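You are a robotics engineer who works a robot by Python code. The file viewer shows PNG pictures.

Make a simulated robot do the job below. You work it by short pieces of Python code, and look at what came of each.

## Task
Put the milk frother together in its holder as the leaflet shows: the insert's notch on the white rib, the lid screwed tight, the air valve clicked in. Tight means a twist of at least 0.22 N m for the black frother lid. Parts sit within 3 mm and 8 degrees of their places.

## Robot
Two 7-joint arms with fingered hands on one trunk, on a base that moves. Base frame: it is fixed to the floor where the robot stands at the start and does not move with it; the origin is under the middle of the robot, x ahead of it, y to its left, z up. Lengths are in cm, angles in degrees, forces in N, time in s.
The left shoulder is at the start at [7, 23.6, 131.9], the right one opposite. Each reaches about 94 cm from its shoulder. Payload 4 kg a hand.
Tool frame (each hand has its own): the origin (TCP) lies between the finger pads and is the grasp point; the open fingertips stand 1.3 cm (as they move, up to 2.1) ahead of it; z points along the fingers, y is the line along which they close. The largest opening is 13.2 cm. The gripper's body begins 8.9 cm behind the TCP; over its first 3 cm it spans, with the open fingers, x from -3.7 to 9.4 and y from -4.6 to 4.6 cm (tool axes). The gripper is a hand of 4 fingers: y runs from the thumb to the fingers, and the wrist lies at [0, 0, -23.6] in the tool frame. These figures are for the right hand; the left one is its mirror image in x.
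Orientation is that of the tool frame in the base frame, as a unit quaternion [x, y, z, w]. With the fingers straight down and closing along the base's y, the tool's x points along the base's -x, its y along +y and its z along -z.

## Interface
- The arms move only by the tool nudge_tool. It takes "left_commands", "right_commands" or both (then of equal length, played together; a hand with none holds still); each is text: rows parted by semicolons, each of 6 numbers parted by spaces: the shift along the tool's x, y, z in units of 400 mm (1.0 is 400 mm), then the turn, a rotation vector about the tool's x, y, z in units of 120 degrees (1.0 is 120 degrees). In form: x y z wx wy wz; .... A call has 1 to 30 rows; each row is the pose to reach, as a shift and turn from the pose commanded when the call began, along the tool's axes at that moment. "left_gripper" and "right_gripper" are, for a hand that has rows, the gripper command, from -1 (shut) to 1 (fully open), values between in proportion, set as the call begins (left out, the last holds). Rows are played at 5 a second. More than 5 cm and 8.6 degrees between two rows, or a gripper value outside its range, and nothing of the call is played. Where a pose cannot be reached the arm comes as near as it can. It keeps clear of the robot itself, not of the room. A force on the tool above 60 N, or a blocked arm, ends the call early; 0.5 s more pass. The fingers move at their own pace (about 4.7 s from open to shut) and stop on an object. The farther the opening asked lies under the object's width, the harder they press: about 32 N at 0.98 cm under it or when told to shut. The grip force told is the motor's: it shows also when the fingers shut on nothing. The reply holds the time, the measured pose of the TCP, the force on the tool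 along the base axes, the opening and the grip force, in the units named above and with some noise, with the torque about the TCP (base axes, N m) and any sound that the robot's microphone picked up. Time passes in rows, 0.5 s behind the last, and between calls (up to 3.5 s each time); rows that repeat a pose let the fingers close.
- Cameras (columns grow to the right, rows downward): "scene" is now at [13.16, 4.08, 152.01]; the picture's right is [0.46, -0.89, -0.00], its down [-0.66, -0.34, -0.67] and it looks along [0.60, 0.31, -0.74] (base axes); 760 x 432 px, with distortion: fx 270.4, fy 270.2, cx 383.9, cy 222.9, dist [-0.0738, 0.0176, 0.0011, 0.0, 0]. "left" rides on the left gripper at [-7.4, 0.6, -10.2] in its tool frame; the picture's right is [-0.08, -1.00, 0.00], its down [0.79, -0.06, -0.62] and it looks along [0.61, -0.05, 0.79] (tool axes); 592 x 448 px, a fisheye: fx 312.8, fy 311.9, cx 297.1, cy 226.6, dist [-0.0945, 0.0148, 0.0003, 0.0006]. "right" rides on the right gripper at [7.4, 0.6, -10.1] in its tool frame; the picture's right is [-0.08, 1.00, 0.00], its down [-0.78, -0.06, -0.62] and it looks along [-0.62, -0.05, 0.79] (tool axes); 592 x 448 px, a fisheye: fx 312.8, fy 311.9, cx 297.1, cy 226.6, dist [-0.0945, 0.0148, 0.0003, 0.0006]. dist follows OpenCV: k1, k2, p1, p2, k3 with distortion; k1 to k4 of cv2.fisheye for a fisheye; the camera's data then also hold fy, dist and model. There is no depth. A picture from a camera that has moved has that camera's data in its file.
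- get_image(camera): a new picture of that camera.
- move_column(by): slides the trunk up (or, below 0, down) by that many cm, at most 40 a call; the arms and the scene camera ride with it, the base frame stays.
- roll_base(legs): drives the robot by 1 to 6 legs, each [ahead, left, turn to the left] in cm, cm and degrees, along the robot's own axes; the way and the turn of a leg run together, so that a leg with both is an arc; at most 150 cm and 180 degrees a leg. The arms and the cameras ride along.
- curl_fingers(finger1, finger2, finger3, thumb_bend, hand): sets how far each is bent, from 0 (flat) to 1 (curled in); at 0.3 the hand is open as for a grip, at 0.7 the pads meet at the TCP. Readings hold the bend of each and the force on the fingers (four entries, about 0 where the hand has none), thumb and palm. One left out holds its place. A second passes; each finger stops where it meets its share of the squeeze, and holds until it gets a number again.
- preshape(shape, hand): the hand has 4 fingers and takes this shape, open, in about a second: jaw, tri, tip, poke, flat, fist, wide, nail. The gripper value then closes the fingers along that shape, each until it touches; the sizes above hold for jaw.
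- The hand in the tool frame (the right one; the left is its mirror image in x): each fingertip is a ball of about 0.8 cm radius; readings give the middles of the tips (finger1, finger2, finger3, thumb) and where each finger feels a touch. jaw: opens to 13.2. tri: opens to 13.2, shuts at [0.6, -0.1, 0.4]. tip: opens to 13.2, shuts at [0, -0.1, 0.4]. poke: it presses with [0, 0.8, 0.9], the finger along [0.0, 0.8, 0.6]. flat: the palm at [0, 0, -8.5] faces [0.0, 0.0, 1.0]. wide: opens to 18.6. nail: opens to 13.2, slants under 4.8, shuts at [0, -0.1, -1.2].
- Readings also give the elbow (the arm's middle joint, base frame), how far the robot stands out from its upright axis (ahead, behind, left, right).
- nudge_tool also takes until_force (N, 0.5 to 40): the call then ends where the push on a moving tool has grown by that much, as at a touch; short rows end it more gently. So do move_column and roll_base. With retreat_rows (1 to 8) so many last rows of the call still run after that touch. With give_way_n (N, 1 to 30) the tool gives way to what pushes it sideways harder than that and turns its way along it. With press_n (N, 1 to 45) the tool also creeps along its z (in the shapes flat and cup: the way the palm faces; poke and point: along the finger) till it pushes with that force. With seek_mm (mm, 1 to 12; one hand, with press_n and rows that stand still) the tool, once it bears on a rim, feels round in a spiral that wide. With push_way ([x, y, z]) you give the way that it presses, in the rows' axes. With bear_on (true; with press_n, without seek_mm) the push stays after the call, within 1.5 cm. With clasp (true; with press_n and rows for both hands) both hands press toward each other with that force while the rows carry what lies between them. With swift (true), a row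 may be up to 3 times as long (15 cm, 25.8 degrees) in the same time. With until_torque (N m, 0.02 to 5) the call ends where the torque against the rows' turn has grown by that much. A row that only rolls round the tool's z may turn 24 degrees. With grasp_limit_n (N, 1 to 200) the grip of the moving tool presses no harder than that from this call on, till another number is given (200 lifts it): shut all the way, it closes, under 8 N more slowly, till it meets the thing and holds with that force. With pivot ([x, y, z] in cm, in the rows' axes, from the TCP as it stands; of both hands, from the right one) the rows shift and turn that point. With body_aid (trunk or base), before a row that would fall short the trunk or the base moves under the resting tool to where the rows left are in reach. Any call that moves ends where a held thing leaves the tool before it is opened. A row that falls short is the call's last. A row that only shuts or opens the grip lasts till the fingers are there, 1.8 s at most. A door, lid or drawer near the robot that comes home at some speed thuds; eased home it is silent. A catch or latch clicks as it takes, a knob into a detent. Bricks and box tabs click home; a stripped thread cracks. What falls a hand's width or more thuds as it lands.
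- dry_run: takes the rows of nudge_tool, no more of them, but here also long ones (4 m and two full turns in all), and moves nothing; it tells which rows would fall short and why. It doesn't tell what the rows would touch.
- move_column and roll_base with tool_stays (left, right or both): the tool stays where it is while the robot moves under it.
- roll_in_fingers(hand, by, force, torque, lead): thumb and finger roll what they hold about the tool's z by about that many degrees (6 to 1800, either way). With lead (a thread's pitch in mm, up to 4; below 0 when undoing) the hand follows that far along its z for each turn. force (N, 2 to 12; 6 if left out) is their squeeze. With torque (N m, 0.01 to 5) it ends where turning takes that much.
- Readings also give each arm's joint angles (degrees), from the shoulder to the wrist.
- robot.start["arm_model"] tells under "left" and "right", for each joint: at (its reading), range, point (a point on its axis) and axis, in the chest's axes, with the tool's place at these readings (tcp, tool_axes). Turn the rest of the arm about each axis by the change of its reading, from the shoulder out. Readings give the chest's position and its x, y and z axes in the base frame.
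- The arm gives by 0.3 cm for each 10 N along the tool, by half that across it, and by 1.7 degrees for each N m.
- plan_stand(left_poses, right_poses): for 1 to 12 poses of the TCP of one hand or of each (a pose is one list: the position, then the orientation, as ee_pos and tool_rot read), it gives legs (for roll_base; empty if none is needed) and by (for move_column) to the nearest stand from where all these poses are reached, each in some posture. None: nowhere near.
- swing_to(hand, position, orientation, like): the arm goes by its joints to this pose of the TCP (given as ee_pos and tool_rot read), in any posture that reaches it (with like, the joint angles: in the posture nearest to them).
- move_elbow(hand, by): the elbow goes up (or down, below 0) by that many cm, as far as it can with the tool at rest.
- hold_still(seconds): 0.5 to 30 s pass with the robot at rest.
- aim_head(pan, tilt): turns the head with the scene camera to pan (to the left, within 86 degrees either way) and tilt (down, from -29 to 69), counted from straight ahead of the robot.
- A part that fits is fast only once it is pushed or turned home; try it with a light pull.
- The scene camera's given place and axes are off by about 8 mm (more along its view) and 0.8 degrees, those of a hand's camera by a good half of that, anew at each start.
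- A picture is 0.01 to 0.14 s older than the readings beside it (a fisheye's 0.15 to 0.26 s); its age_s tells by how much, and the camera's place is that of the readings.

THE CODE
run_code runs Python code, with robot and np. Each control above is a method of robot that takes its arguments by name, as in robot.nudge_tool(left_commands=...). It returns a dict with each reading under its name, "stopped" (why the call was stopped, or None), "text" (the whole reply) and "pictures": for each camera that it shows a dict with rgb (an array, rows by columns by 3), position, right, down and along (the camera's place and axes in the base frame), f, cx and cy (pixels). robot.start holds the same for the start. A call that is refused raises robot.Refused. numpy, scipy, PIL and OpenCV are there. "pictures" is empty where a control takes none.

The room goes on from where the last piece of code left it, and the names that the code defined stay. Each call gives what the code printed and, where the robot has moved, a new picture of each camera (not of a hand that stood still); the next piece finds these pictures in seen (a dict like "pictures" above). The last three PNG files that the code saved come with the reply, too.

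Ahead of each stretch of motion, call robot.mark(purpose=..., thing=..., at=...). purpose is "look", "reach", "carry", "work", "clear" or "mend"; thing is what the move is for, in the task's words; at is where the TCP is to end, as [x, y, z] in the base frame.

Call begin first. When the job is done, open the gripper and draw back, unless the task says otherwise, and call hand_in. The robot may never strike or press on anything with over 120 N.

Request:
begin()

```text
The code runs in /workdir/runs/start0.
t: 0.0
left_ee_pos: [51.8, 40.15, 111.04]
left_tool_rot: [-0.001, 1.0, 0.0, -0.001]
left_ft_force: [0.7, 0.1, -0.1]
left_ft_torque: [0.04, 0.01, 0.01]
left_width: 13.19
left_grasp_force: 0.1
left_shape: jaw
left_bend: [0.3, 0.3, 0.3, 0.3]
left_finger forces: [0.1, 0.0, 0.0, 0.0, 0.0, 0.0]
left_fingertips: [[-2.37, 7.34, 0.46], [0.06, 7.45, 0.54], [2.35, 7.39, 0.45], [0.01, -7.57, 0.34]]
left_joint angles: [-31.8, 140.5, 16.0, 102.9, -53.3, 33.9, -133.7]
left_elbow: [24.24, 45.18, 153.53]
right_ee_pos: [40.38, -7.05, 116.3]
right_tool_rot: [0.0, 1.0, 0.0, -0.001]
right_ft_force: [-0.1, -0.2, 0.1]
right_ft_torque: [-0.02, 0.0, 0.02]
right_width: 13.21
right_grasp_force: 0.0
right_shape: jaw
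right_bend: [0.3, 0.3, 0.3, 0.3]
right_finger forces: [0.1, 0.1, 0.0, 0.0, 0.0, 0.0]
right_fingertips: [[2.31, 7.38, 0.52], [0.0, 7.42, 0.44], [-2.29, 7.51, 0.51], [0.03, -7.56, 0.38]]
right_joint angles: [120.5, 25.5, -93.6, 121.3, -83.6, 28.4, 96.5]
right_elbow: [35.82, -35.9, 148.29]
trunk travel left (down, up): [-79.8, 14.2]
robot x, y, heading: [-0.01, 0.37, 0.1]
stands out: [61.8, 28.8, 53.3, 41.7]
chest position: [0.46, 0.19, 131.82]
chest axes: [[1.0, 0.0, -0.0033], [0.0, 1.0, -0.001], [0.0033, 0.001, 1.0]]
head pan, tilt: [27.2, 47.8]
at 0 s; pictures: scene, right, left
```

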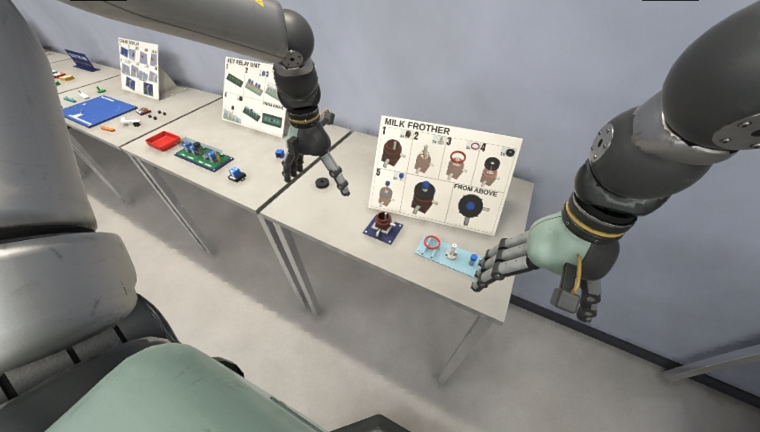

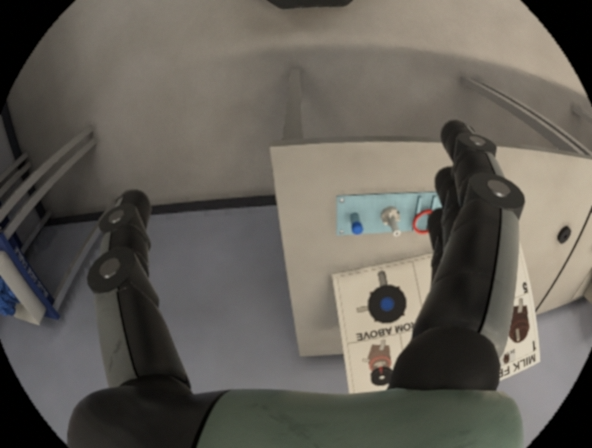

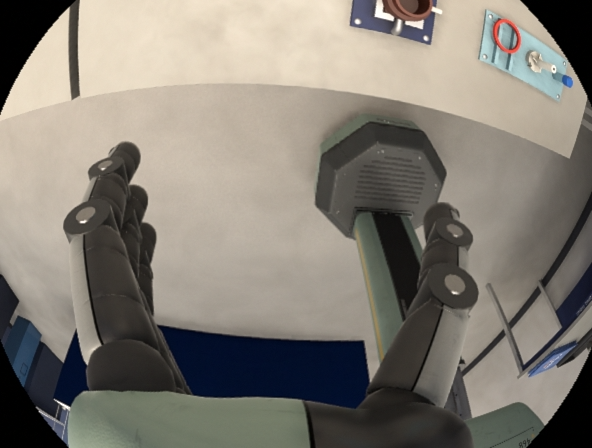

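```python
from PIL import Image
import cv2
print(robot.start.keys())
P=robot.start['pictures']
for k,v in P.items():
    print(k,{a:(b if a!='rgb' else b.shape) for a,b in v.items()})
def crop(img,box,s,name):
    im=Image.fromarray(img).crop(box)
    im=im.resize((int(im.width*s),int(im.height*s)),Image.BICUBIC); im.save(name)
crop(P['scene']['rgb'],(355,105,535,245),6,'a.png')
crop(P['scene']['rgb'],(300,165,500,295),6,'b.png')
crop(P['right']['rgb'],(320,170,592,400),4,'c.png')
print(robot.start['arm_model'])
```

```text
dict_keys(['stopped', 'text', 't', 'left_ee_pos', 'left_tool_rot', 'left_ft_force', 'left_ft_torque', 'left_width', 'left_grasp_force', 'left_shape', 'left_bend', 'left_finger forces', 'left_fingertips', 'left_joint angles', 'left_elbow', 'right_ee_pos', 'right_tool_rot', 'right_ft_force', 'right_ft_torque', 'right_width', 'right_grasp_force', 'right_shape', 'right_bend', 'right_finger forces', 'right_fingertips', 'right_joint angles', 'right_elbow', 'trunk travel left (down, up)', 'robot x, y, heading', 'stands out', 'chest position', 'chest axes', 'head pan, tilt', 'pictures', 'arm_model'])
scene {'position': array([ 13.16,   4.08, 152.01]), 'right': array([ 4.571e-01, -8.894e-01, -7.000e-04]), 'down': array([-0.6607, -0.3391, -0.6697]), 'along': array([ 0.5954,  0.3065, -0.7427]), 'f': 270.4, 'cx': 383.9, 'cy': 222.9, 'fy': 270.2, 'dist': array([-0.0738,  0.0176,  0.0011,  0.    ,  0.    ]), 'model': 'radial', 'age_s': 0.029, 'rgb': (432, 760, 3)}
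right {'position': array([ 33.02,  -6.34, 126.62]), 'right': array([ 0.0787,  0.9968, -0.0026]), 'down': array([ 0.7861, -0.0605,  0.6152]), 'along': array([ 0.6131, -0.0505, -0.7883]), 'f': 312.8, 'cx': 297.1, 'cy': 226.6, 'fy': 311.9, 'dist': array([-0.0945,  0.0148,  0.0003,  0.0006]), 'model': 'fisheye', 'age_s': 0.199, 'rgb': (448, 592, 3)}
left {'position': array([ 59.17,  40.59, 121.06]), 'right': array([ 7.69e-02, -9.97e-01,  4.00e-04]), 'down': array([-0.7839, -0.0602,  0.6181]), 'along': array([-0.6162, -0.0477, -0.7862]), 'f': 312.8, 'cx': 297.1, 'cy': 226.6, 'fy': 311.9, 'dist': array([-0.0945,  0.0148,  0.0003,  0.0006]), 'model': 'fisheye', 'age_s': 0.253, 'rgb': (448, 592, 3)}
{'left': {'at': [-31.79, 140.48, 16.04, 102.89, -53.3, 33.92, -133.65], 'range': [[-66.0, 170.0], [-23.0, 147.0], [-147.0, 147.0], [2.0, 144.0], [-84.0, 84.0], [-115.0, 115.0], [-172.0, 172.0]], 'point': [[6.56, 16.1, 0.07], [6.56, 23.42, 0.07], [10.77, 30.05, 6.93], [23.46, 44.83, 21.81], [47.68, 36.84, 9.79], [50.89, 39.87, 3.3], [50.92, 39.88, -2.2]], 'axis': [[0.0, -1.0, -0.001], [0.8517, 0.0005, -0.524], [-0.4042, -0.6356, -0.6577], [-0.085, 0.7421, -0.6649], [-0.5972, -0.5721, -0.5621], [-0.6903, 0.7235, -0.0031], [-0.0057, -0.0012, 1.0]], 'slides': [False, False, False, False, False, False, False], 'tcp': [51.02, 39.9, -20.33], 'tool_axes': [[-1.0, 0.0, -0.0057], [0.0, 1.0, 0.0012], [0.0057, 0.0012, -1.0]]}, 'right': {'at': [120.54, 25.51, -93.61, 121.28, -83.64, 28.38, 96.53], 'range': [[-66.0, 170.0], [-23.0, 147.0], [-147.0, 147.0], [2.0, 144.0], [-84.0, 84.0], [-115.0, 115.0], [-172.0, 172.0]], 'point': [[6.56, -16.35, 0.03], [6.56, -23.68, 0.03], [14.64, -28.17, 4.83], [34.77, -35.83, 16.56], [35.84, -7.68, 15.35], [39.58, -7.26, 8.46], [39.61, -7.25, 2.96]], 'axis': [[0.0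, -1.0, -0.001], [0.5111, 0.0008, -0.8595], [0.7757, -0.4311, 0.4608], [-0.4868, 0.056, 0.8717], [0.8715, 0.0991, 0.4803], [-0.113, 0.9936, 0.0002], [0.0056, 0.0008, -1.0]], 'slides': [False, False, False, False, False, False, False], 'tcp': [39.71, -7.24, -15.17], 'tool_axes': [[-1.0, 0.0006, -0.0056], [0.0006, 1.0, 0.0008], [0.0056, 0.0008, -1.0]]}}
at 0 s; pictures: a.png, b.png, c.png
```

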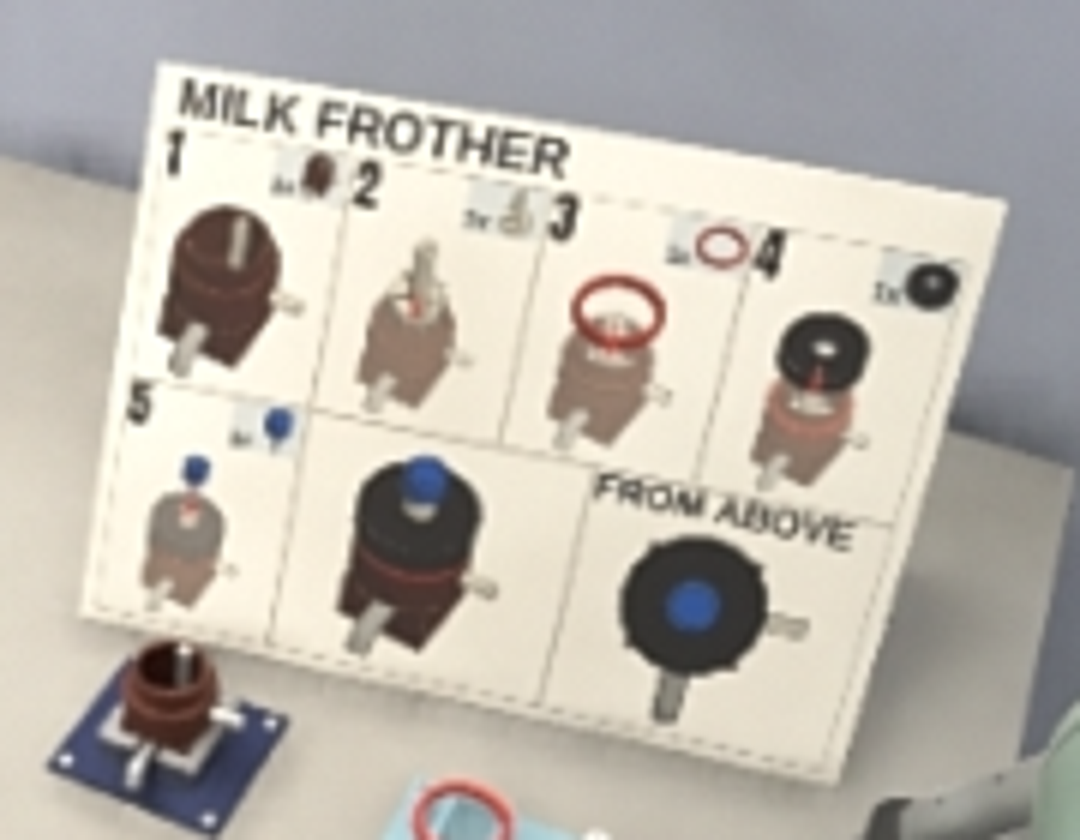

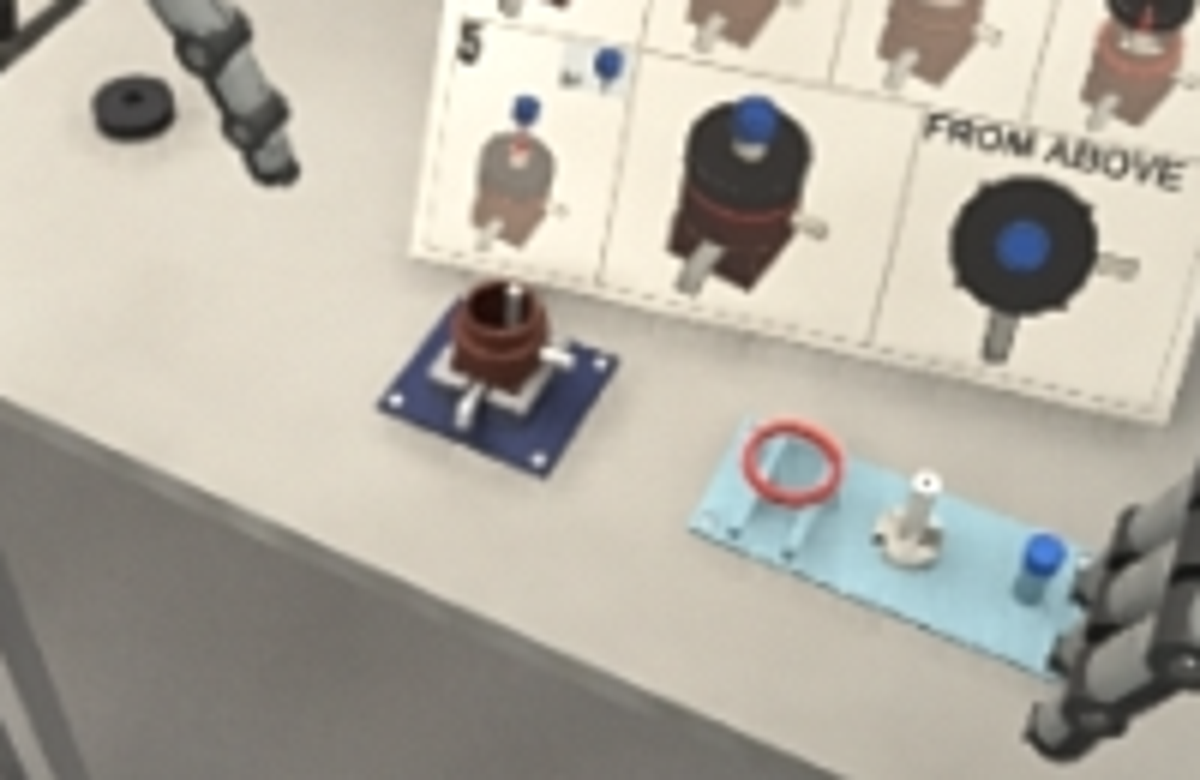

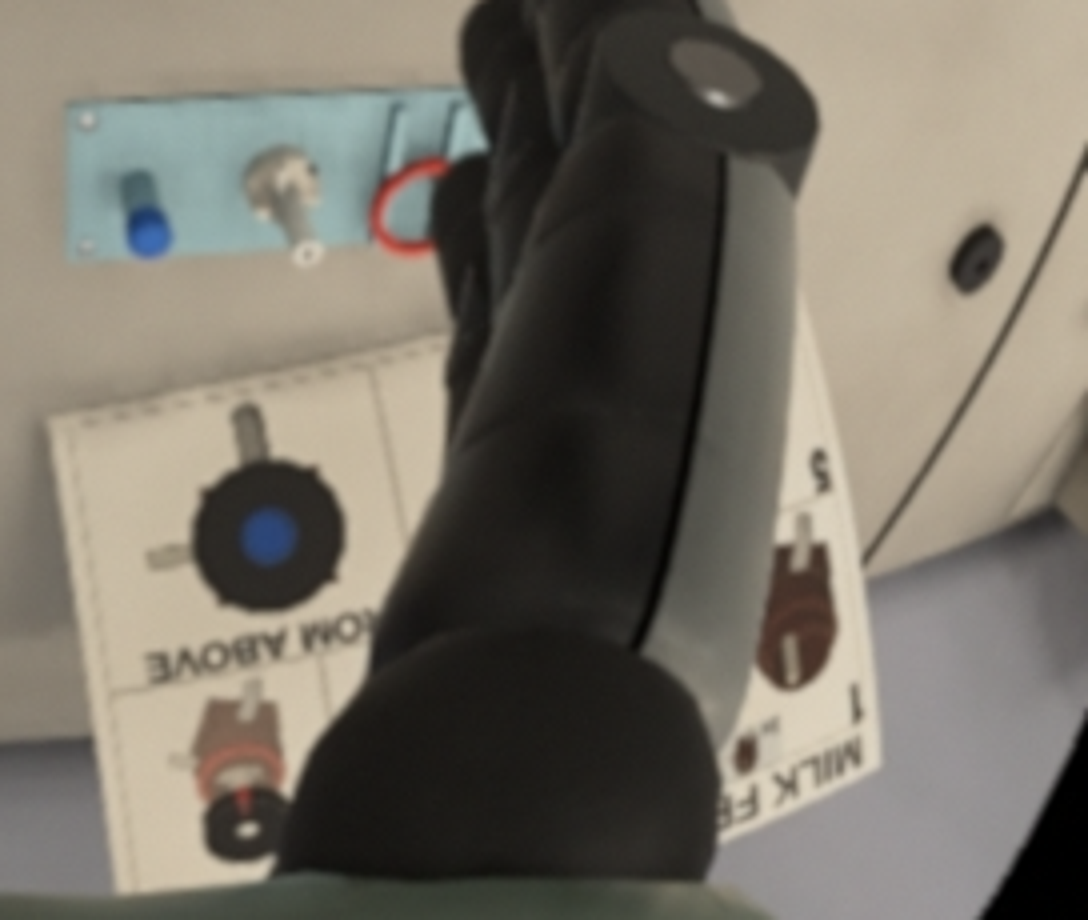

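```python
from scipy.spatial.transform import Rotation as Rot
from scipy.optimize import least_squares
def KD(c):
    return np.array([[c['f'],0,c['cx']],[0,c.get('fy',c['f']),c['cy']],[0,0,1.]]), np.array(c['dist'],float)
def Rc(c):
    M=np.array([c['right'],c['down'],c['along']],float).T
    U,_,Vt=np.linalg.svd(M); return U@Vt
def ray(c,u,v):
    K,D=KD(c); p=np.array([[[u,v]]],float)
    if c['model']=='fisheye': n=cv2.fisheye.undistortPoints(p,K,D)[0,0]
    else: n=cv2.undistortPointsIter(p,K,D,None,None,(3,100,1e-9))[0,0]
    d=Rc(c)@np.array([n[0],n[1],1]); return np.array(c['position'],float), d/np.linalg.norm(d)
def proj(c,X):
    X=np.atleast_2d(np.array(X,float)); K,D=KD(c)
    Y=(X-np.array(c['position']))@Rc(c)
    if c['model']=='fisheye':
        r=np.hypot(Y[:,0],Y[:,1]); th=np.arctan2(r,Y[:,2]); td=th*(1+D[0]*th**2+D[1]*th**4+D[2]*th**6+D[3]*th**8)
        s=td/np.maximum(r,1e-9); return np.c_[K[0,0]*Y[:,0]*s+K[0,2],K[1,1]*Y[:,1]*s+K[1,2]]
    return cv2.projectPoints(Y,np.zeros(3),np.zeros(3),K,D)[0][:,0]
def onz(c,u,v,z):
    o,d=ray(c,u,v); return o+d*(z-o[2])/d[2]
def tri(obs):
    A=np.zeros((3,3));b=np.zeros(3);rs=[ray(*o) for o in obs]
    for o,d in rs:
        M=np.eye(3)-np.outer(d,d);A+=M;b+=M@o
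    X=np.linalg.solve(A,b)
    return X,[round(float(np.linalg.norm(np.cross(X-o,d))),2) for o,d in rs]
def crop(img,box,s,name,grid=True,pts=None):
    from PIL import ImageDraw
    im=Image.fromarray(np.clip(img,0,255).astype(np.uint8)).crop(box)
    im=im.resize((int(im.width*s),int(im.height*s)),Image.BICUBIC)
    d=ImageDraw.Draw(im)
    if grid:
        st=10 if s>=4 else 20
        for x in range((box[0]//st+1)*st,box[2],st):
            X=(x+.5-box[0])*s; d.line([X,0,X,8],fill=(255,0,255)); d.text((X-8,9),str(x),fill=(255,0,255))
        for y in range((box[1]//st+1)*st,box[3],st):
            Y=(y+.5-box[1])*s; d.line([0,Y,8,Y],fill=(255,0,255)); d.text((10,Y-5),str(y),fill=(255,0,255))
    if pts is not None:
        for u,v in pts:
            X=(u+.5-box[0])*s;Y=(v+.5-box[1])*s; d.ellipse([X-1.5,Y-1.5,X+1.5,Y+1.5],fill=(0,255,0))
    im.save(name)
def avg(cam,n=6):
    L=[robot.get_image(camera=cam)['pictures'][cam] for _ in range(n)]
    c=dict(L[-1]); c['rgb']=np.mean([l['rgb'].astype(float) for l in L],0)
    for k in ['position','right','down','along']: c[k]=np.mean([l[k] for l in L],0)
    return c
S0=avg('scene');L0=avg('left');R0=avg('right')
crop(S0['rgb'],(355,200,490,285),9,'a.png')
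crop(L0['rgb'],(340,0,590,110),5,'b.png')
crop(R0['rgb'],(325,180,445,250),10,'c.png')
for c in (S0,L0,R0): print(c['position'],c['along'])
```

```text
[ 13.16   4.08 152.01] [ 0.5954  0.3065 -0.7427]
[ 59.17  40.59 121.06] [-0.6162 -0.0477 -0.7862]
[ 33.02  -6.34 126.62] [ 0.6131 -0.0505 -0.7883]
at 0 s; pictures: a.png, b.png, c.png
```

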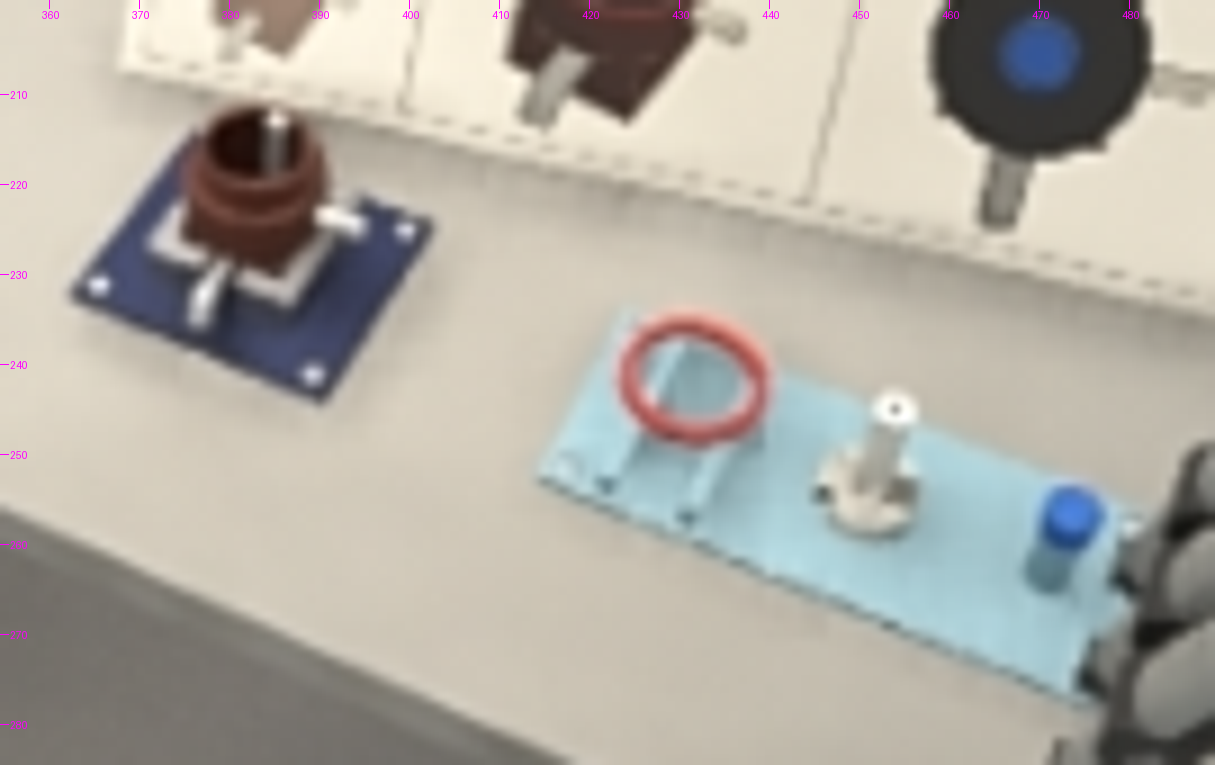

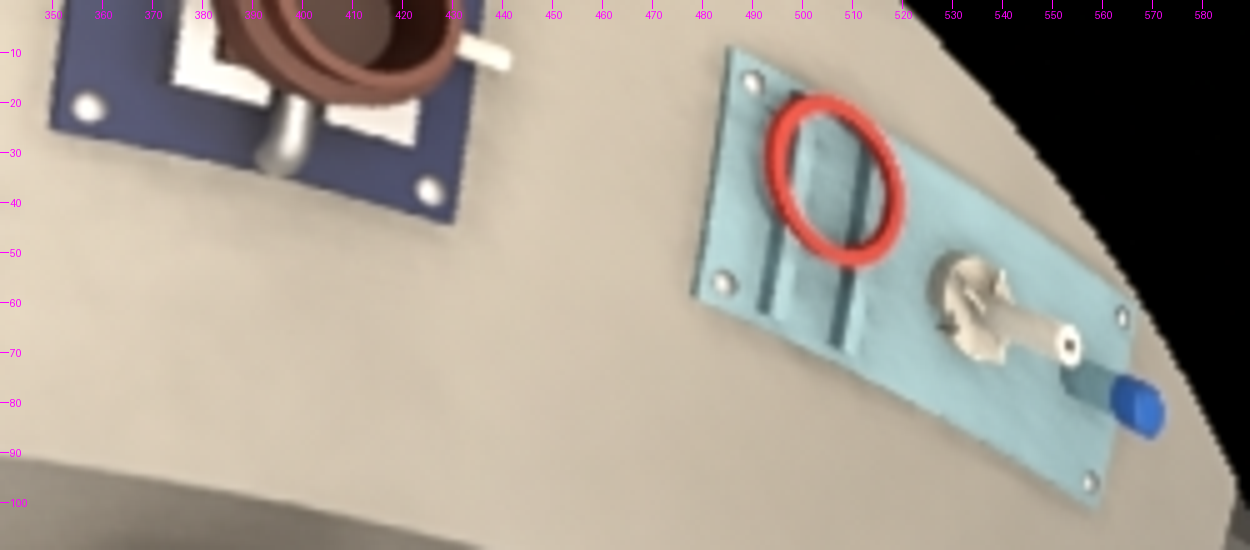

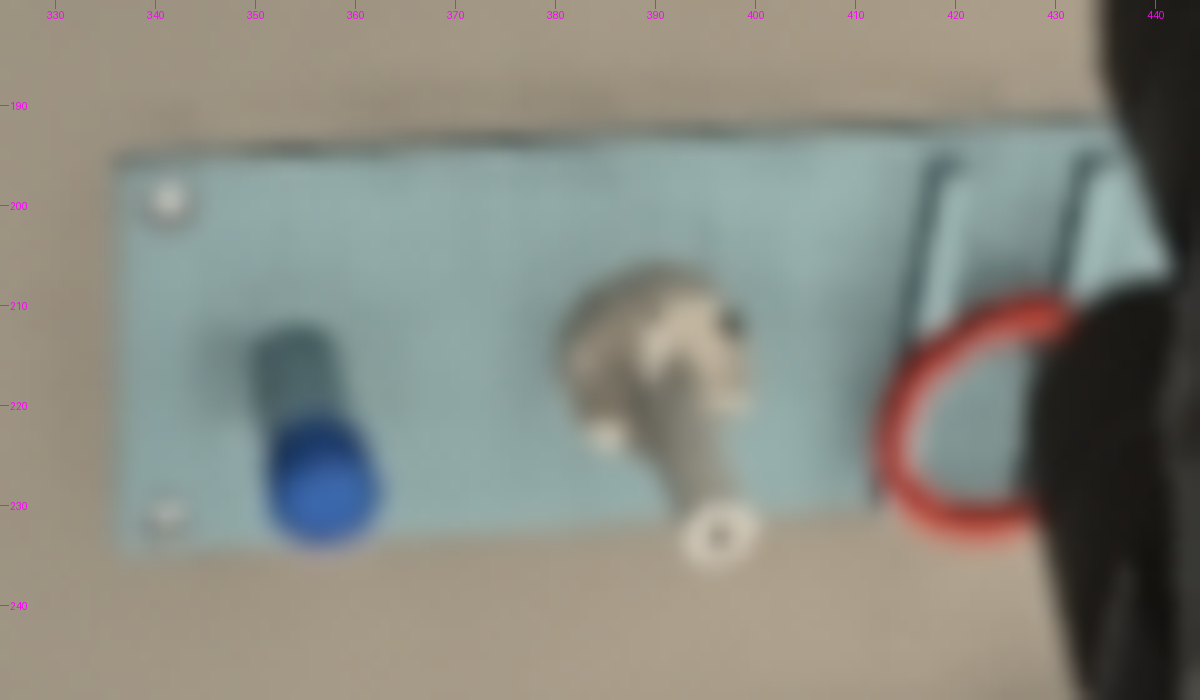

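```python
np.set_printoptions(precision=2,suppress=True)
print('insert top',tri([(S0,453.9,245),(L0,553.4,68.5),(R0,396.4,233.2)]))
print('valve top',tri([(S0,473.7,256.5),(L0,569.3,81.5),(R0,357,229.3)]))
print('screw tray near right',tri([(L0,557.8,96),(R0,341.4,199.6)]))
print('screw tray far right',tri([(L0,563.8,63),(R0,341.2,231.2),(S0,480,258)]))
print('screw tray near left',tri([(L0,484,56),(S0,417.5,251.3)]))
print('ring',tri([(L0,506.5,35.5),(S0,431.6,241.5),(R0,425,221)]))
print('holder near left',tri([(L0,357,21),(S0,365.5,231.2)]))
print('holder near right',tri([(L0,425.2,37.6),(S0,389.2,241.2)]))
print('white nozzle',tri([(L0,441,12),(S0,395,224.5)]))
print('lid',tri([(R0,564.5,234.5),(S0,322,182)]))
for z in (76,77,78,79,80):
  print(z,onz(S0,382.6,215.5,z+5),onz(S0,322,182,z+1))
crop(S0['rgb'],(305,170,340,195),20,'a.png')
crop(R0['rgb'],(545,215,585,255),20,'b.png')
crop(S0['rgb'],(365,112,530,240),7,'c.png')
```

```text
insert top (array([64.15,  7.22, 90.22]), [0.52, 0.22, 0.46])
valve top (array([64.06,  0.98, 88.75]), [0.51, 0.26, 0.45])
screw tray near right (array([60.79, -1.55, 84.79]), [0.18, 0.18])
screw tray far right (array([67.22, -1.07, 85.09]), [0.18, 0.5, 0.55])
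screw tray near left (array([60.89, 16.99, 85.79]), [0.27, 0.27])
ring (array([65.53, 13.96, 86.13]), [0.3, 0.64, 0.6])
holder near left (array([60.46, 34.53, 86.2 ]), [0.49, 0.49])
holder near right (array([60.39, 26.14, 86.05]), [0.42, 0.42])
white nozzle (array([64.06, 26.22, 90.04]), [0.25, 0.25])
lid (array([75.13, 63.53, 84.06]), [0.52, 0.52])
76 [73.09 35.46 81.  ] [82.35 70.02 77.  ]
77 [72.25 35.02 82.  ] [81.43 69.14 78.  ]
78 [71.4  34.58 83.  ] [80.51 68.26 79.  ]
79 [70.56 34.14 84.  ] [79.58 67.38 80.  ]
80 [69.71 33.69 85.  ] [78.66 66.5  81.  ]
at 0 s; pictures: a.png, b.png, c.png
```

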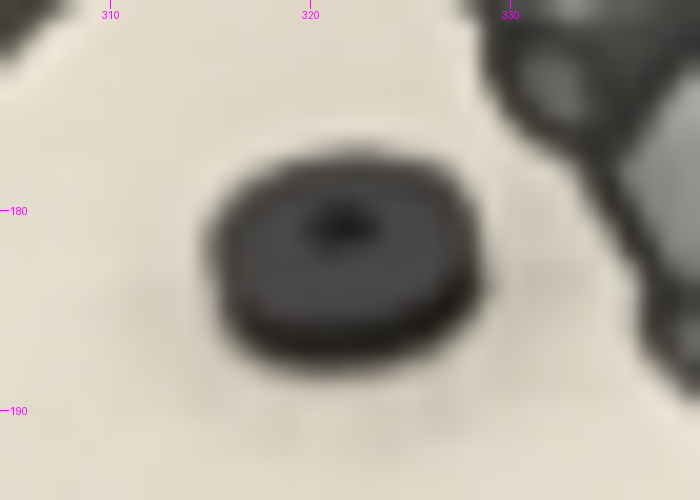

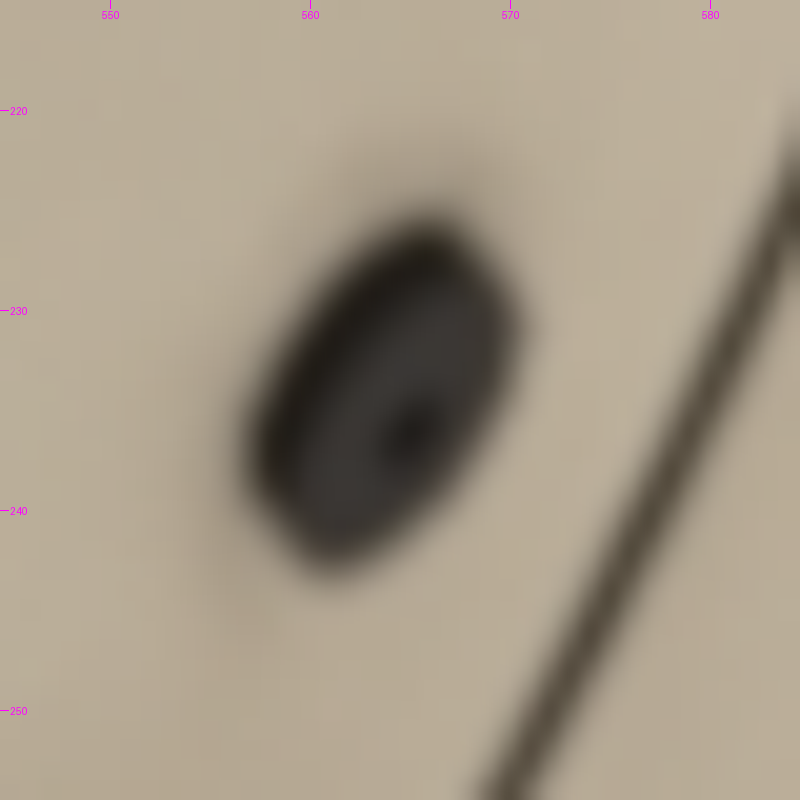

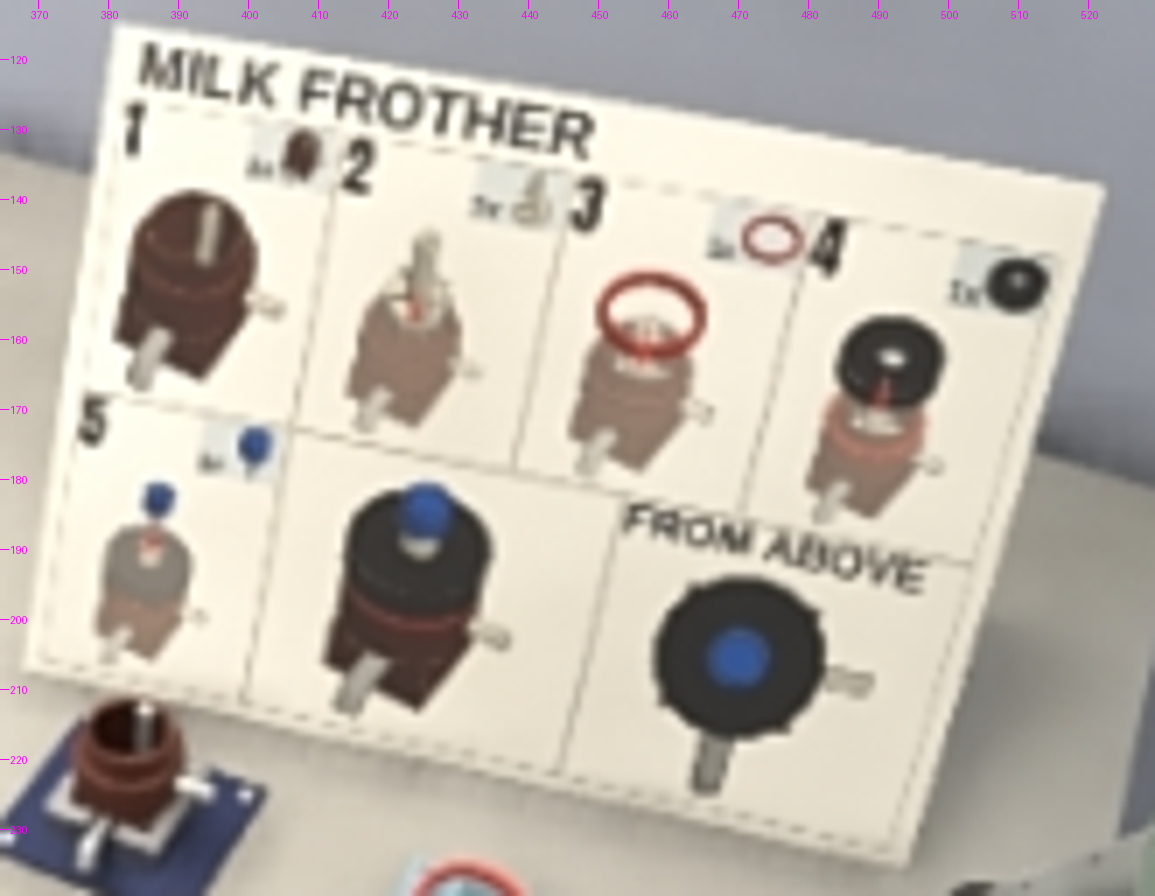

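```python
print('leaf BL',onz(S0,367.5,207,85),'BR',onz(S0,494,235,85), tri([(S0,494,235),(R0,332,273.5)]))
print('leaf TL',tri([(S0,381,115),(R0,540,361)]))
print('notch',tri([(S0,445.6,254.3),(L0,528.3,65),(R0,397.3,212)]))
print('notch L',onz(L0,528.3,65,85.6),'top',onz(L0,553.4,68.5,90.2))
for z in (90,91,92): print('rim c',onz(S0,382.2,215.6,z),'rib',onz(S0,385.2,213,z))
def Rdown(yaw): return Rot.from_euler('z',yaw,degrees=True)*Rot.from_quat([0,1,0,0])
cmd={'left':(np.array([51.8,40.15,111.04]),Rot.from_quat(robot.start['left_tool_rot'])),
     'right':(np.array(robot.start['right_ee_pos']),Rot.from_quat(robot.start['right_tool_rot']))}
def rows_for(hand,poses):
    p0,R0_=cmd[hand]; out=[]
    for p,R in poses:
        d=R0_.inv().apply(np.array(p)-p0)/40; w=(R0_.inv()*R).as_rotvec(degrees=True)/120
        out.append(' '.join('%.5f'%x for x in list(d)+list(w)))
    return '; '.join(out)
def interp(a,b,step=2.5,ang=7.5,ease=False,n=None):
    (p0,Ra),(p1,Rb)=a,b; p0=np.array(p0,float);p1=np.array(p1,float)
    w=(Rb*Ra.inv()).as_rotvec(degrees=True)
    if n is None: n=int(max(1,np.ceil(np.linalg.norm(p1-p0)/step),np.ceil(np.linalg.norm(w)/ang)))
    return [(p0+(p1-p0)*t,Rot.from_rotvec(w*t,degrees=True)*Ra) for t in np.arange(1,n+1)/n]
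for seq in ([((60,30,106),30),((63,18,103),75),((64,7.3,99),120),((64,7.3,89.5),120),((64,7.3,99),120),((64.5,30.3,99),0),((64.5,30.3,93),0)],
            [((58,32,106),60),((63,18,103),120),((64,7.3,99),179),((64,7.3,89.5),179),((64,7.3,99),179),((64.5,30.3,99),60),((64.5,30.3,93),60)]):
    r=robot.dry_run(left_commands=rows_for('left',[(p,Rdown(y)) for p,y in seq])); print(r['text'])
```

```text
leaf BL [70.96 40.34 85.  ] BR [78.51 -2.45 85.  ] (array([83.02, -2.84, 80.08]), [0.21, 0.21])
leaf TL (array([ 87.81,  43.68, 110.77]), [0.18, 0.18])
notch (array([63.06,  8.51, 85.97]), [0.66, 0.15, 0.58])
notch L [63.04  7.98 85.6 ] top [64.25  6.89 90.2 ]
rim c [65.4  31.58 90.  ] rib [66.85 31.25 90.  ]
rim c [64.56 31.13 91.  ] rib [65.99 30.82 91.  ]
rim c [63.71 30.69 92.  ] rib [65.12 30.38 92.  ]
left hand would fall short: row 2, 3, 4, 5, 6, 7 (row 2: joint 1, 2 at its end (1 is at the shoulder); short by 9.5 cm and 33.0 degrees; another posture of the arm reaches the last pose; with body_aid the robot looks for a place from which the rows are in reach)
left fingertips at the last pose, as now bent (base frame): [[66.7, 37.5, 92.7], [64.4, 37.5, 92.7], [62.1, 37.5, 92.7], [64.3, 22.5, 92.8]]
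left hand would fall short: row 2, 3, 4, 5, 6, 7 (row 2: joint 1, 2 at its end (1 is at the shoulder); short by 8.7 cm and 34.0 degrees; another posture of the arm reaches the last pose; with body_aid the robot looks for a place from which the rows are in reach)
left fingertips at the last pose, as now bent (base frame): [[59.1, 35.8, 92.6], [58.0, 33.8, 92.6], [56.8, 31.9, 92.6], [70.9, 26.3, 92.8]]
at 0 s; pictures: scene
```

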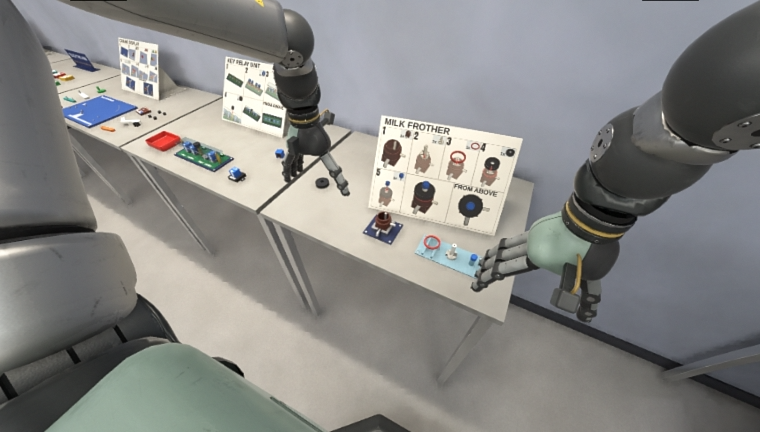

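```python
AM=robot.start['arm_model']
def fk(hand,q,full=False):
    m=AM[hand]; R=np.eye(3); t=np.zeros(3); pts=[]
    for i in range(7):
        a=np.array(m['axis'][i]);a=a/np.linalg.norm(a);p=np.array(m['point'][i])
        pts.append(R@p+t)
        Ri=Rot.from_rotvec(a*np.radians(q[i]-m['at'][i])).as_matrix()
        t=R@(p-Ri@p)+t; R=R@Ri
    P=R@np.array(m['tcp'])+t; T=R@np.array(m['tool_axes']).T
    return (P,T,pts) if full else (P,T)
def ik(hand,p,R,chest,q0,wm=0.3):
    rg=np.array(AM[hand]['range']); mid=rg.mean(1); hw=(rg[:,1]-rg[:,0])/2
    def f(q):
        P,T=fk(hand,q)
        return np.r_[(P+chest-p)*3,Rot.from_matrix(T@R.as_matrix().T).as_rotvec(degrees=True),wm*((q-mid)/hw)**3]
    s=least_squares(f,np.clip(q0,rg[:,0]+1,rg[:,1]-1),bounds=(rg[:,0],rg[:,1]),max_nfev=80)
    return s.x,np.linalg.norm(s.fun[:6]),np.min(np.minimum(s.x-rg[:,0],rg[:,1]-s.x))
print('table edge',onz(S0,260,212,84.7),onz(S0,502,321,84.7),onz(S0,534,183,84.7),onz(S0,352,131,84.7))
print('lid',onz(S0,321.8,181.5,86.2),onz(R0,564.5,234.8,86.2))
rng=np.random.default_rng(0)
for base in ([12,28],[15,20]):
  chest=np.array([base[0]+.46,base[1],131.8])
  print('base',base)
  for hand,p,yaws in (('right',(64,7,89.5),(0,60,120)),('right',(64.5,30.5,92),(-120,-60,0,60)),('right',(64,1,88),(0,)),('left',(74,62,86),(0,90,180)),('left',(64.5,30.5,92),(0,90,180,270)),('left',(64,1,88),(180,))):
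    for y in yaws:
        q,e,mg=ik(hand,np.array(p),Rdown(y),chest,np.array(AM[hand]['at']))
        print(hand,p,y,q.round(0),round(e,2),round(mg),(fk(hand,q,True)[2][3]+chest).round(0))
```

```text
table edge [51.76 73.24 84.7 ] [ 50.81 -10.62  84.7 ] [113.42 -11.43  84.7 ] [114.06  73.59  84.7 ]
lid [74.07 62.18 86.2 ] [72.42 59.59 86.2 ]
base [12, 28]
right (64, 7, 89.5) 0 [  95.   36. -118.   98.  -65.    1.   61.] 0.0 19 [ 49. -14. 133.]
right (64, 7, 89.5) 60 [  95.   36. -118.   98.  -65.    1.    1.] 0.0 19 [ 49. -14. 133.]
right (64, 7, 89.5) 120 [  95.   36. -118.   98.  -65.    1.  -59.] 0.0 19 [ 49. -14. 133.]
right (64.5, 30.5, 92) -120 [ 80.   2. -92.  61. -84.  -1. 172.] 11.9 0 [ 53.   6. 126.]
right (64.5, 30.5, 92) -60 [  95.    2. -114.   80.  -67.    9.  139.] 0.0 17 [ 54.   6. 134.]
right (64.5, 30.5, 92) 0 [  97.    1. -117.   81.  -64.   11.   81.] 0.0 20 [ 54.   7. 135.]
right (64.5, 30.5, 92) 60 [  97.    1. -118.   81.  -64.   11.   21.] 0.0 20 [ 54.   7. 135.]
right (64, 1, 88) 0 [  91.   43. -116.   96.  -65.   -1.   52.] 0.0 19 [ 46. -17. 131.]
left (74, 62, 86) 0 [ -66.  147.   18.   90.  -23.   15. -123.] 16.39 0 [ 47.  70. 141.]
left (74, 62, 86) 90 [-66. 147.  18.  90. -23.  15. -33.] 16.39 0 [ 47.  70. 141.]
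left (74, 62, 86) 180 [ -66.  147.   25.  144.  -84.  -71. -172.] 105.27 0 [ 47.  69. 142.]
left (64.5, 30.5, 92) 0 [ -66.  147.   45.  116.  -32.    2. -102.] 33.18 0 [ 48.  68. 142.]
left (64.5, 30.5, 92) 90 [-66. 147.  45. 116. -32.   2. -12.] 33.17 0 [ 48.  68. 142.]
left (64.5, 30.5, 92) 180 [ -66.  147.   67.  144.  -66.  -21. -172.] 99.7 0 [ 48.  68. 143.]
left (64.5, 30.5, 92) 270 [ -66.  147.   49.  120.  -37.   -1. -172.] 37.83 0 [ 48.  68. 142.]
left (64, 1, 88) 180 [ -66.  147.   66.  132.  -35.   -4. -172.] 136.2 0 [ 48.  68. 143.]
base [15, 20]
right (64, 7, 89.5) 0 [  95.   26. -118.  102.  -64.   -0.   75.] 0.0 20 [ 54. -16. 133.]
right (64, 7, 89.5) 60 [  95.   26. -119.  102.  -63.   -0.   15.] 0.0 21 [ 54. -16. 134.]
right (64, 7, 89.5) 120 [  95.   26. -119.  102.  -63.   -0.  -45.] 0.0 21 [ 54. -16. 134.]
right (64.5, 30.5, 92) -120 [  83.  -21. -104.   36.  -84.   13.  172.] 13.82 0 [ 53.  12. 128.]
right (64.5, 30.5, 92) -60 [  93.  -10. -112.   73.  -69.   10.  144.] 0.0 13 [ 56.   5. 133.]
right (64.5, 30.5, 92) 0 [  96.  -11. -116.   74.  -66.   12.   86.] 0.0 12 [ 56.   5. 134.]
right (64.5, 30.5, 92) 60 [  96.  -11. -116.   74.  -65.   13.   26.] 0.0 12 [ 56.   6. 134.]
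right (64, 1, 88) 0 [  92.   35. -117.  103.  -64.   -3.   66.] 0.0 20 [ 52. -21. 132.]
left (74, 62, 86) 0 [ -66.  147.    9.   86.  -19.   20. -125.] 9.64 0 [ 50.  62. 141.]
left (74, 62, 86) 90 [-66. 147.   9.  86. -19.  20. -35.] 9.63 0 [ 50.  62. 141.]
left (74, 62, 86) 180 [ -66.  147.   12.  143.  -84.  -81. -172.] 101.93 0 [ 50.  62. 141.]
left (64.5, 30.5, 92) 0 [ -66.  147.   43.  116.  -39.    3. -103.] 18.32 0 [ 51.  61. 142.]
left (64.5, 30.5, 92) 90 [-66. 147.  43. 116. -39.   3. -13.] 18.31 0 [ 51.  61. 142.]
left (64.5, 30.5, 92) 180 [ -66.  147.   62.  144.  -71.  -22. -172.] 92.97 0 [ 51.  60. 143.]
left (64.5, 30.5, 92) 270 [ -66.  147.   47.  122.  -45.   -4. -172.] 25.86 0 [ 51.  60. 142.]
left (64, 1, 88) 180 [ -66.  147.   69.  140.  -45.  -10. -172.] 122.68 0 [ 51.  60. 143.]
at 0 s; pictures: none, as the robot has not moved
```

```python
import time
t0=time.time()
for bx,by,dz in [(bx,by,dz) for bx in (12,20) for by in (16,24) for dz in (-10,-18,-26)]:
    chest=np.array([bx+.46,by,131.8+dz]); out=[]
    for hand,p,y in (('right',(64,7,89.5),60),('right',(64.5,30.5,92),0),('right',(64.5,30.5,102),0),('left',(73,61,86),90),('left',(64.5,30.5,92),90)):
        q,e,mg=ik(hand,np.array(p),Rdown(y),chest,np.array(AM[hand]['at']))
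        out.append((round(e,1),round(mg)))
    print(bx,by,dz,out)
chest=np.array([12.46,28,131.8])
for p,y in (((73,61,86),90),((73,61,86),180),((64.5,30.5,92),0),((64.5,30.5,92),180),((64.5,30.5,92),-90),((64,7,89.5),180),((64,1,88),180)):
    q,e,mg=ik('left',np.array(p),Rdown(y),chest,np.array([95,36,-118,98,-65,1,0.]));print(p,y,q.round(0),round(e,2),mg)
print(time.time()-t0)
```

```text
12 16 -10 [(np.float64(0.0), 21), (np.float64(0.0), 4), (np.float64(0.0), 4), (np.float64(0.0), 0), (np.float64(5.8), 0)]
12 16 -18 [(np.float64(0.0), 20), (np.float64(0.0), 4), (np.float64(0.0), 2), (np.float64(0.0), 4), (np.float64(3.0), 0)]
12 16 -26 [(np.float64(0.0), 19), (np.float64(0.0), 2), (np.float64(0.0), 0), (np.float64(0.0), 1), (np.float64(4.4), 0)]
12 24 -10 [(np.float64(0.0), 19), (np.float64(0.0), 18), (np.float64(0.0), 18), (np.float64(0.0), 0), (np.float64(17.1), 0)]
12 24 -18 [(np.float64(0.0), 18), (np.float64(0.0), 18), (np.float64(0.0), 16), (np.float64(0.0), 1), (np.float64(14.0), 0)]
12 24 -26 [(np.float64(0.0), 16), (np.float64(0.0), 17), (np.float64(0.0), 12), (np.float64(0.0), 0), (np.float64(14.1), 0)]
20 16 -10 [(np.float64(0.0), 21), (np.float64(0.0), 8), (np.float64(0.0), 9), (np.float64(0.0), 10), (np.float64(0.4), 0)]
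20 16 -18 [(np.float64(0.0), 21), (np.float64(0.0), 9), (np.float64(0.0), 9), (np.float64(0.0), 14), (np.float64(0.0), 0)]
20 16 -26 [(np.float64(0.0), 20), (np.float64(0.0), 10), (np.float64(0.0), 7), (np.float64(0.0), 11), (np.float64(0.0), 0)]
20 24 -10 [(np.float64(0.0), 18), (np.float64(0.0), 21), (np.float64(0.0), 22), (np.float64(0.0), 8), (np.float64(12.5), 0)]
20 24 -18 [(np.float64(0.0), 17), (np.float64(0.0), 22), (np.float64(0.0), 22), (np.float64(0.0), 10), (np.float64(9.3), 0)]
20 24 -26 [(np.float64(0.0), 16), (np.float64(0.0), 23), (np.float64(0.0), 21), (np.float64(0.0), 8), (np.float64(9.3), 0)]
(73, 61, 86) 90 [  86.   37. -113.   66.  -65.    7.  -58.] 0.0 18.788607072514594
(73, 61, 86) 180 [  86.   37. -113.   66.  -65.    7.   32.] 0.0 18.743168507354127
(64.5, 30.5, 92) 0 [  99.    8. -119.   88.  -62.   10. -100.] 0.0 21.554437014577054
(64.5, 30.5, 92) 180 [  98.    9. -118.   88.  -63.    9.   79.] 0.0 20.72041215729363
(64.5, 30.5, 92) -90 [  93.   11. -111.   86.  -70.    5.  166.] 0.0 5.880777251540962
(64, 7, 89.5) 180 [ 76. -23. -91.  41. -78. -12.  62.] 6.11 9.734435479913373e-13
(64, 1, 88) 180 [ 69. -23. -83.  42. -72. -23.  57.] 14.83 4.014566457044566e-13
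2.6697421073913574
at 0 s; pictures: none, as the robot has not moved
```

```python
def show(r,hand='right'):
    print('t',r['t'],'stopped',r['stopped'])
    for k in ['ee_pos','tool_rot','ft_force','ft_torque','width','grasp_force','finger forces','fingertips','joint angles']:
        print(' ',k,r[hand+'_'+k])
    print('  chest',r['chest position'],r['robot x, y, heading'])
robot.mark(purpose='reach',thing='insert',at=[53.4,20,116.3])
r=robot.roll_base(legs=[[13,27,0]]); print(r['text'])
```

```text
t: 2.6
left_ee_pos: [64.76, 67.06, 111.07]
left_tool_rot: [-0.002, 1.0, -0.001, -0.001]
left_ft_force: [-0.2, -0.8, -0.6]
left_ft_torque: [0.0, -0.04, -0.03]
left_width: 13.19
left_grasp_force: 0.0
left_shape: jaw
left_bend: [0.3, 0.3, 0.3, 0.3]
left_finger forces: [0.1, 0.0, 0.0, 0.0, 0.0, 0.0]
left_fingertips: [[-2.37, 7.34, 0.46], [0.06, 7.45, 0.54], [2.35, 7.39, 0.45], [0.01, -7.57, 0.34]]
left_joint angles: [-31.8, 140.5, 16.1, 102.9, -53.3, 34.0, -133.6]
left_elbow: [37.0, 71.84, 153.28]
right_ee_pos: [53.49, 19.93, 116.38]
right_tool_rot: [-0.001, 1.0, -0.001, -0.001]
right_ft_force: [0.5, -0.2, 0.4]
right_ft_torque: [0.03, 0.0, -0.02]
right_width: 13.21
right_grasp_force: 0.1
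right_shape: jaw
right_bend: [0.3, 0.3, 0.3, 0.3]
right_finger forces: [0.0, 0.0, 0.0, 0.1, 0.0, 0.0]
right_fingertips: [[2.31, 7.38, 0.52], [0.0, 7.42, 0.44], [-2.29, 7.51, 0.51], [0.03, -7.56, 0.38]]
right_joint angles: [120.5, 25.5, -93.6, 121.2, -83.7, 28.4, 96.4]
right_elbow: [48.26, -8.84, 148.54]
trunk travel left (down, up): [-79.8, 14.2]
robot x, y, heading: [13.08, 26.64, -0.0]
stands out: [61.8, 28.8, 53.3, 41.7]
chest position: [13.46, 26.87, 131.89]
chest axes: [[1.0, 0.0014, -0.0036], [-0.0014, 1.0, -0.0015], [0.0036, 0.0015, 1.0]]
head pan, tilt: [27.2, 47.8]
at 3 s; pictures: scene, right, left
```

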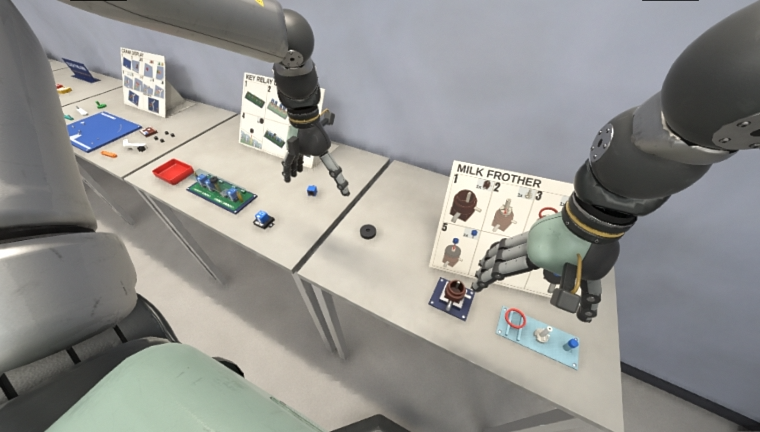

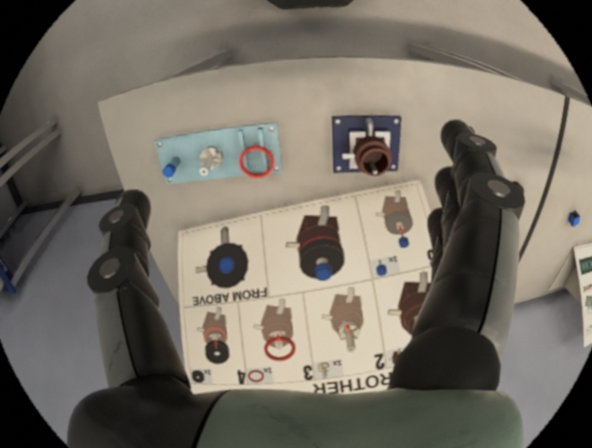

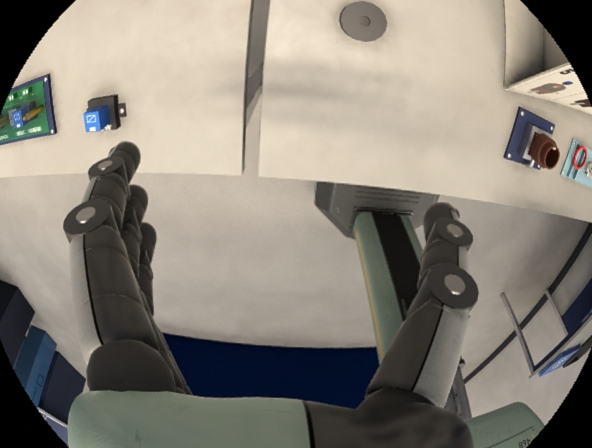

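```python
def avg(cam,n=8):
    Rs=[robot.get_image(camera=cam) for _ in range(n)]
    L=[x['pictures'][cam] for x in Rs]
    c=dict(L[-1]); c['rgb']=np.mean([l['rgb'].astype(float) for l in L],0)
    c['sd']=np.std([l['position'] for l in L],0); c['imsd']=np.std([l['rgb'].astype(float) for l in L],0).mean()
    for k in ['position','right','down','along']: c[k]=np.mean([l[k] for l in L],0)
    c['reply']=Rs[-1]
    return c
S1=avg('scene');L1=avg('left');R1=avg('right')
for c in (S1,L1,R1): print(c['position'],c['sd'],c['imsd'])
print(R1['reply'].keys(), R1['reply']['text'])
crop(R1['rgb'],(150,110,290,190),9,'a.png')
crop(R1['rgb'],(320,105,415,185),11,'b.png')
crop(R1['rgb'][::-1,::-1],(150,45,420,275),4.5,'c.png',grid=False)
```

```text
[ 26.21  30.96 152.01] [0. 0. 0.] 0.7133761417097414
[ 72.1   67.42 121.21] [0. 0. 0.] 7.220089233566748
[ 46.14  20.45 126.6 ] [0. 0. 0.] 7.914106084008137
dict_keys(['stopped', 'text', 'taken', 'pictures']) taken
at 3 s; pictures: a.png, b.png, c.png
```

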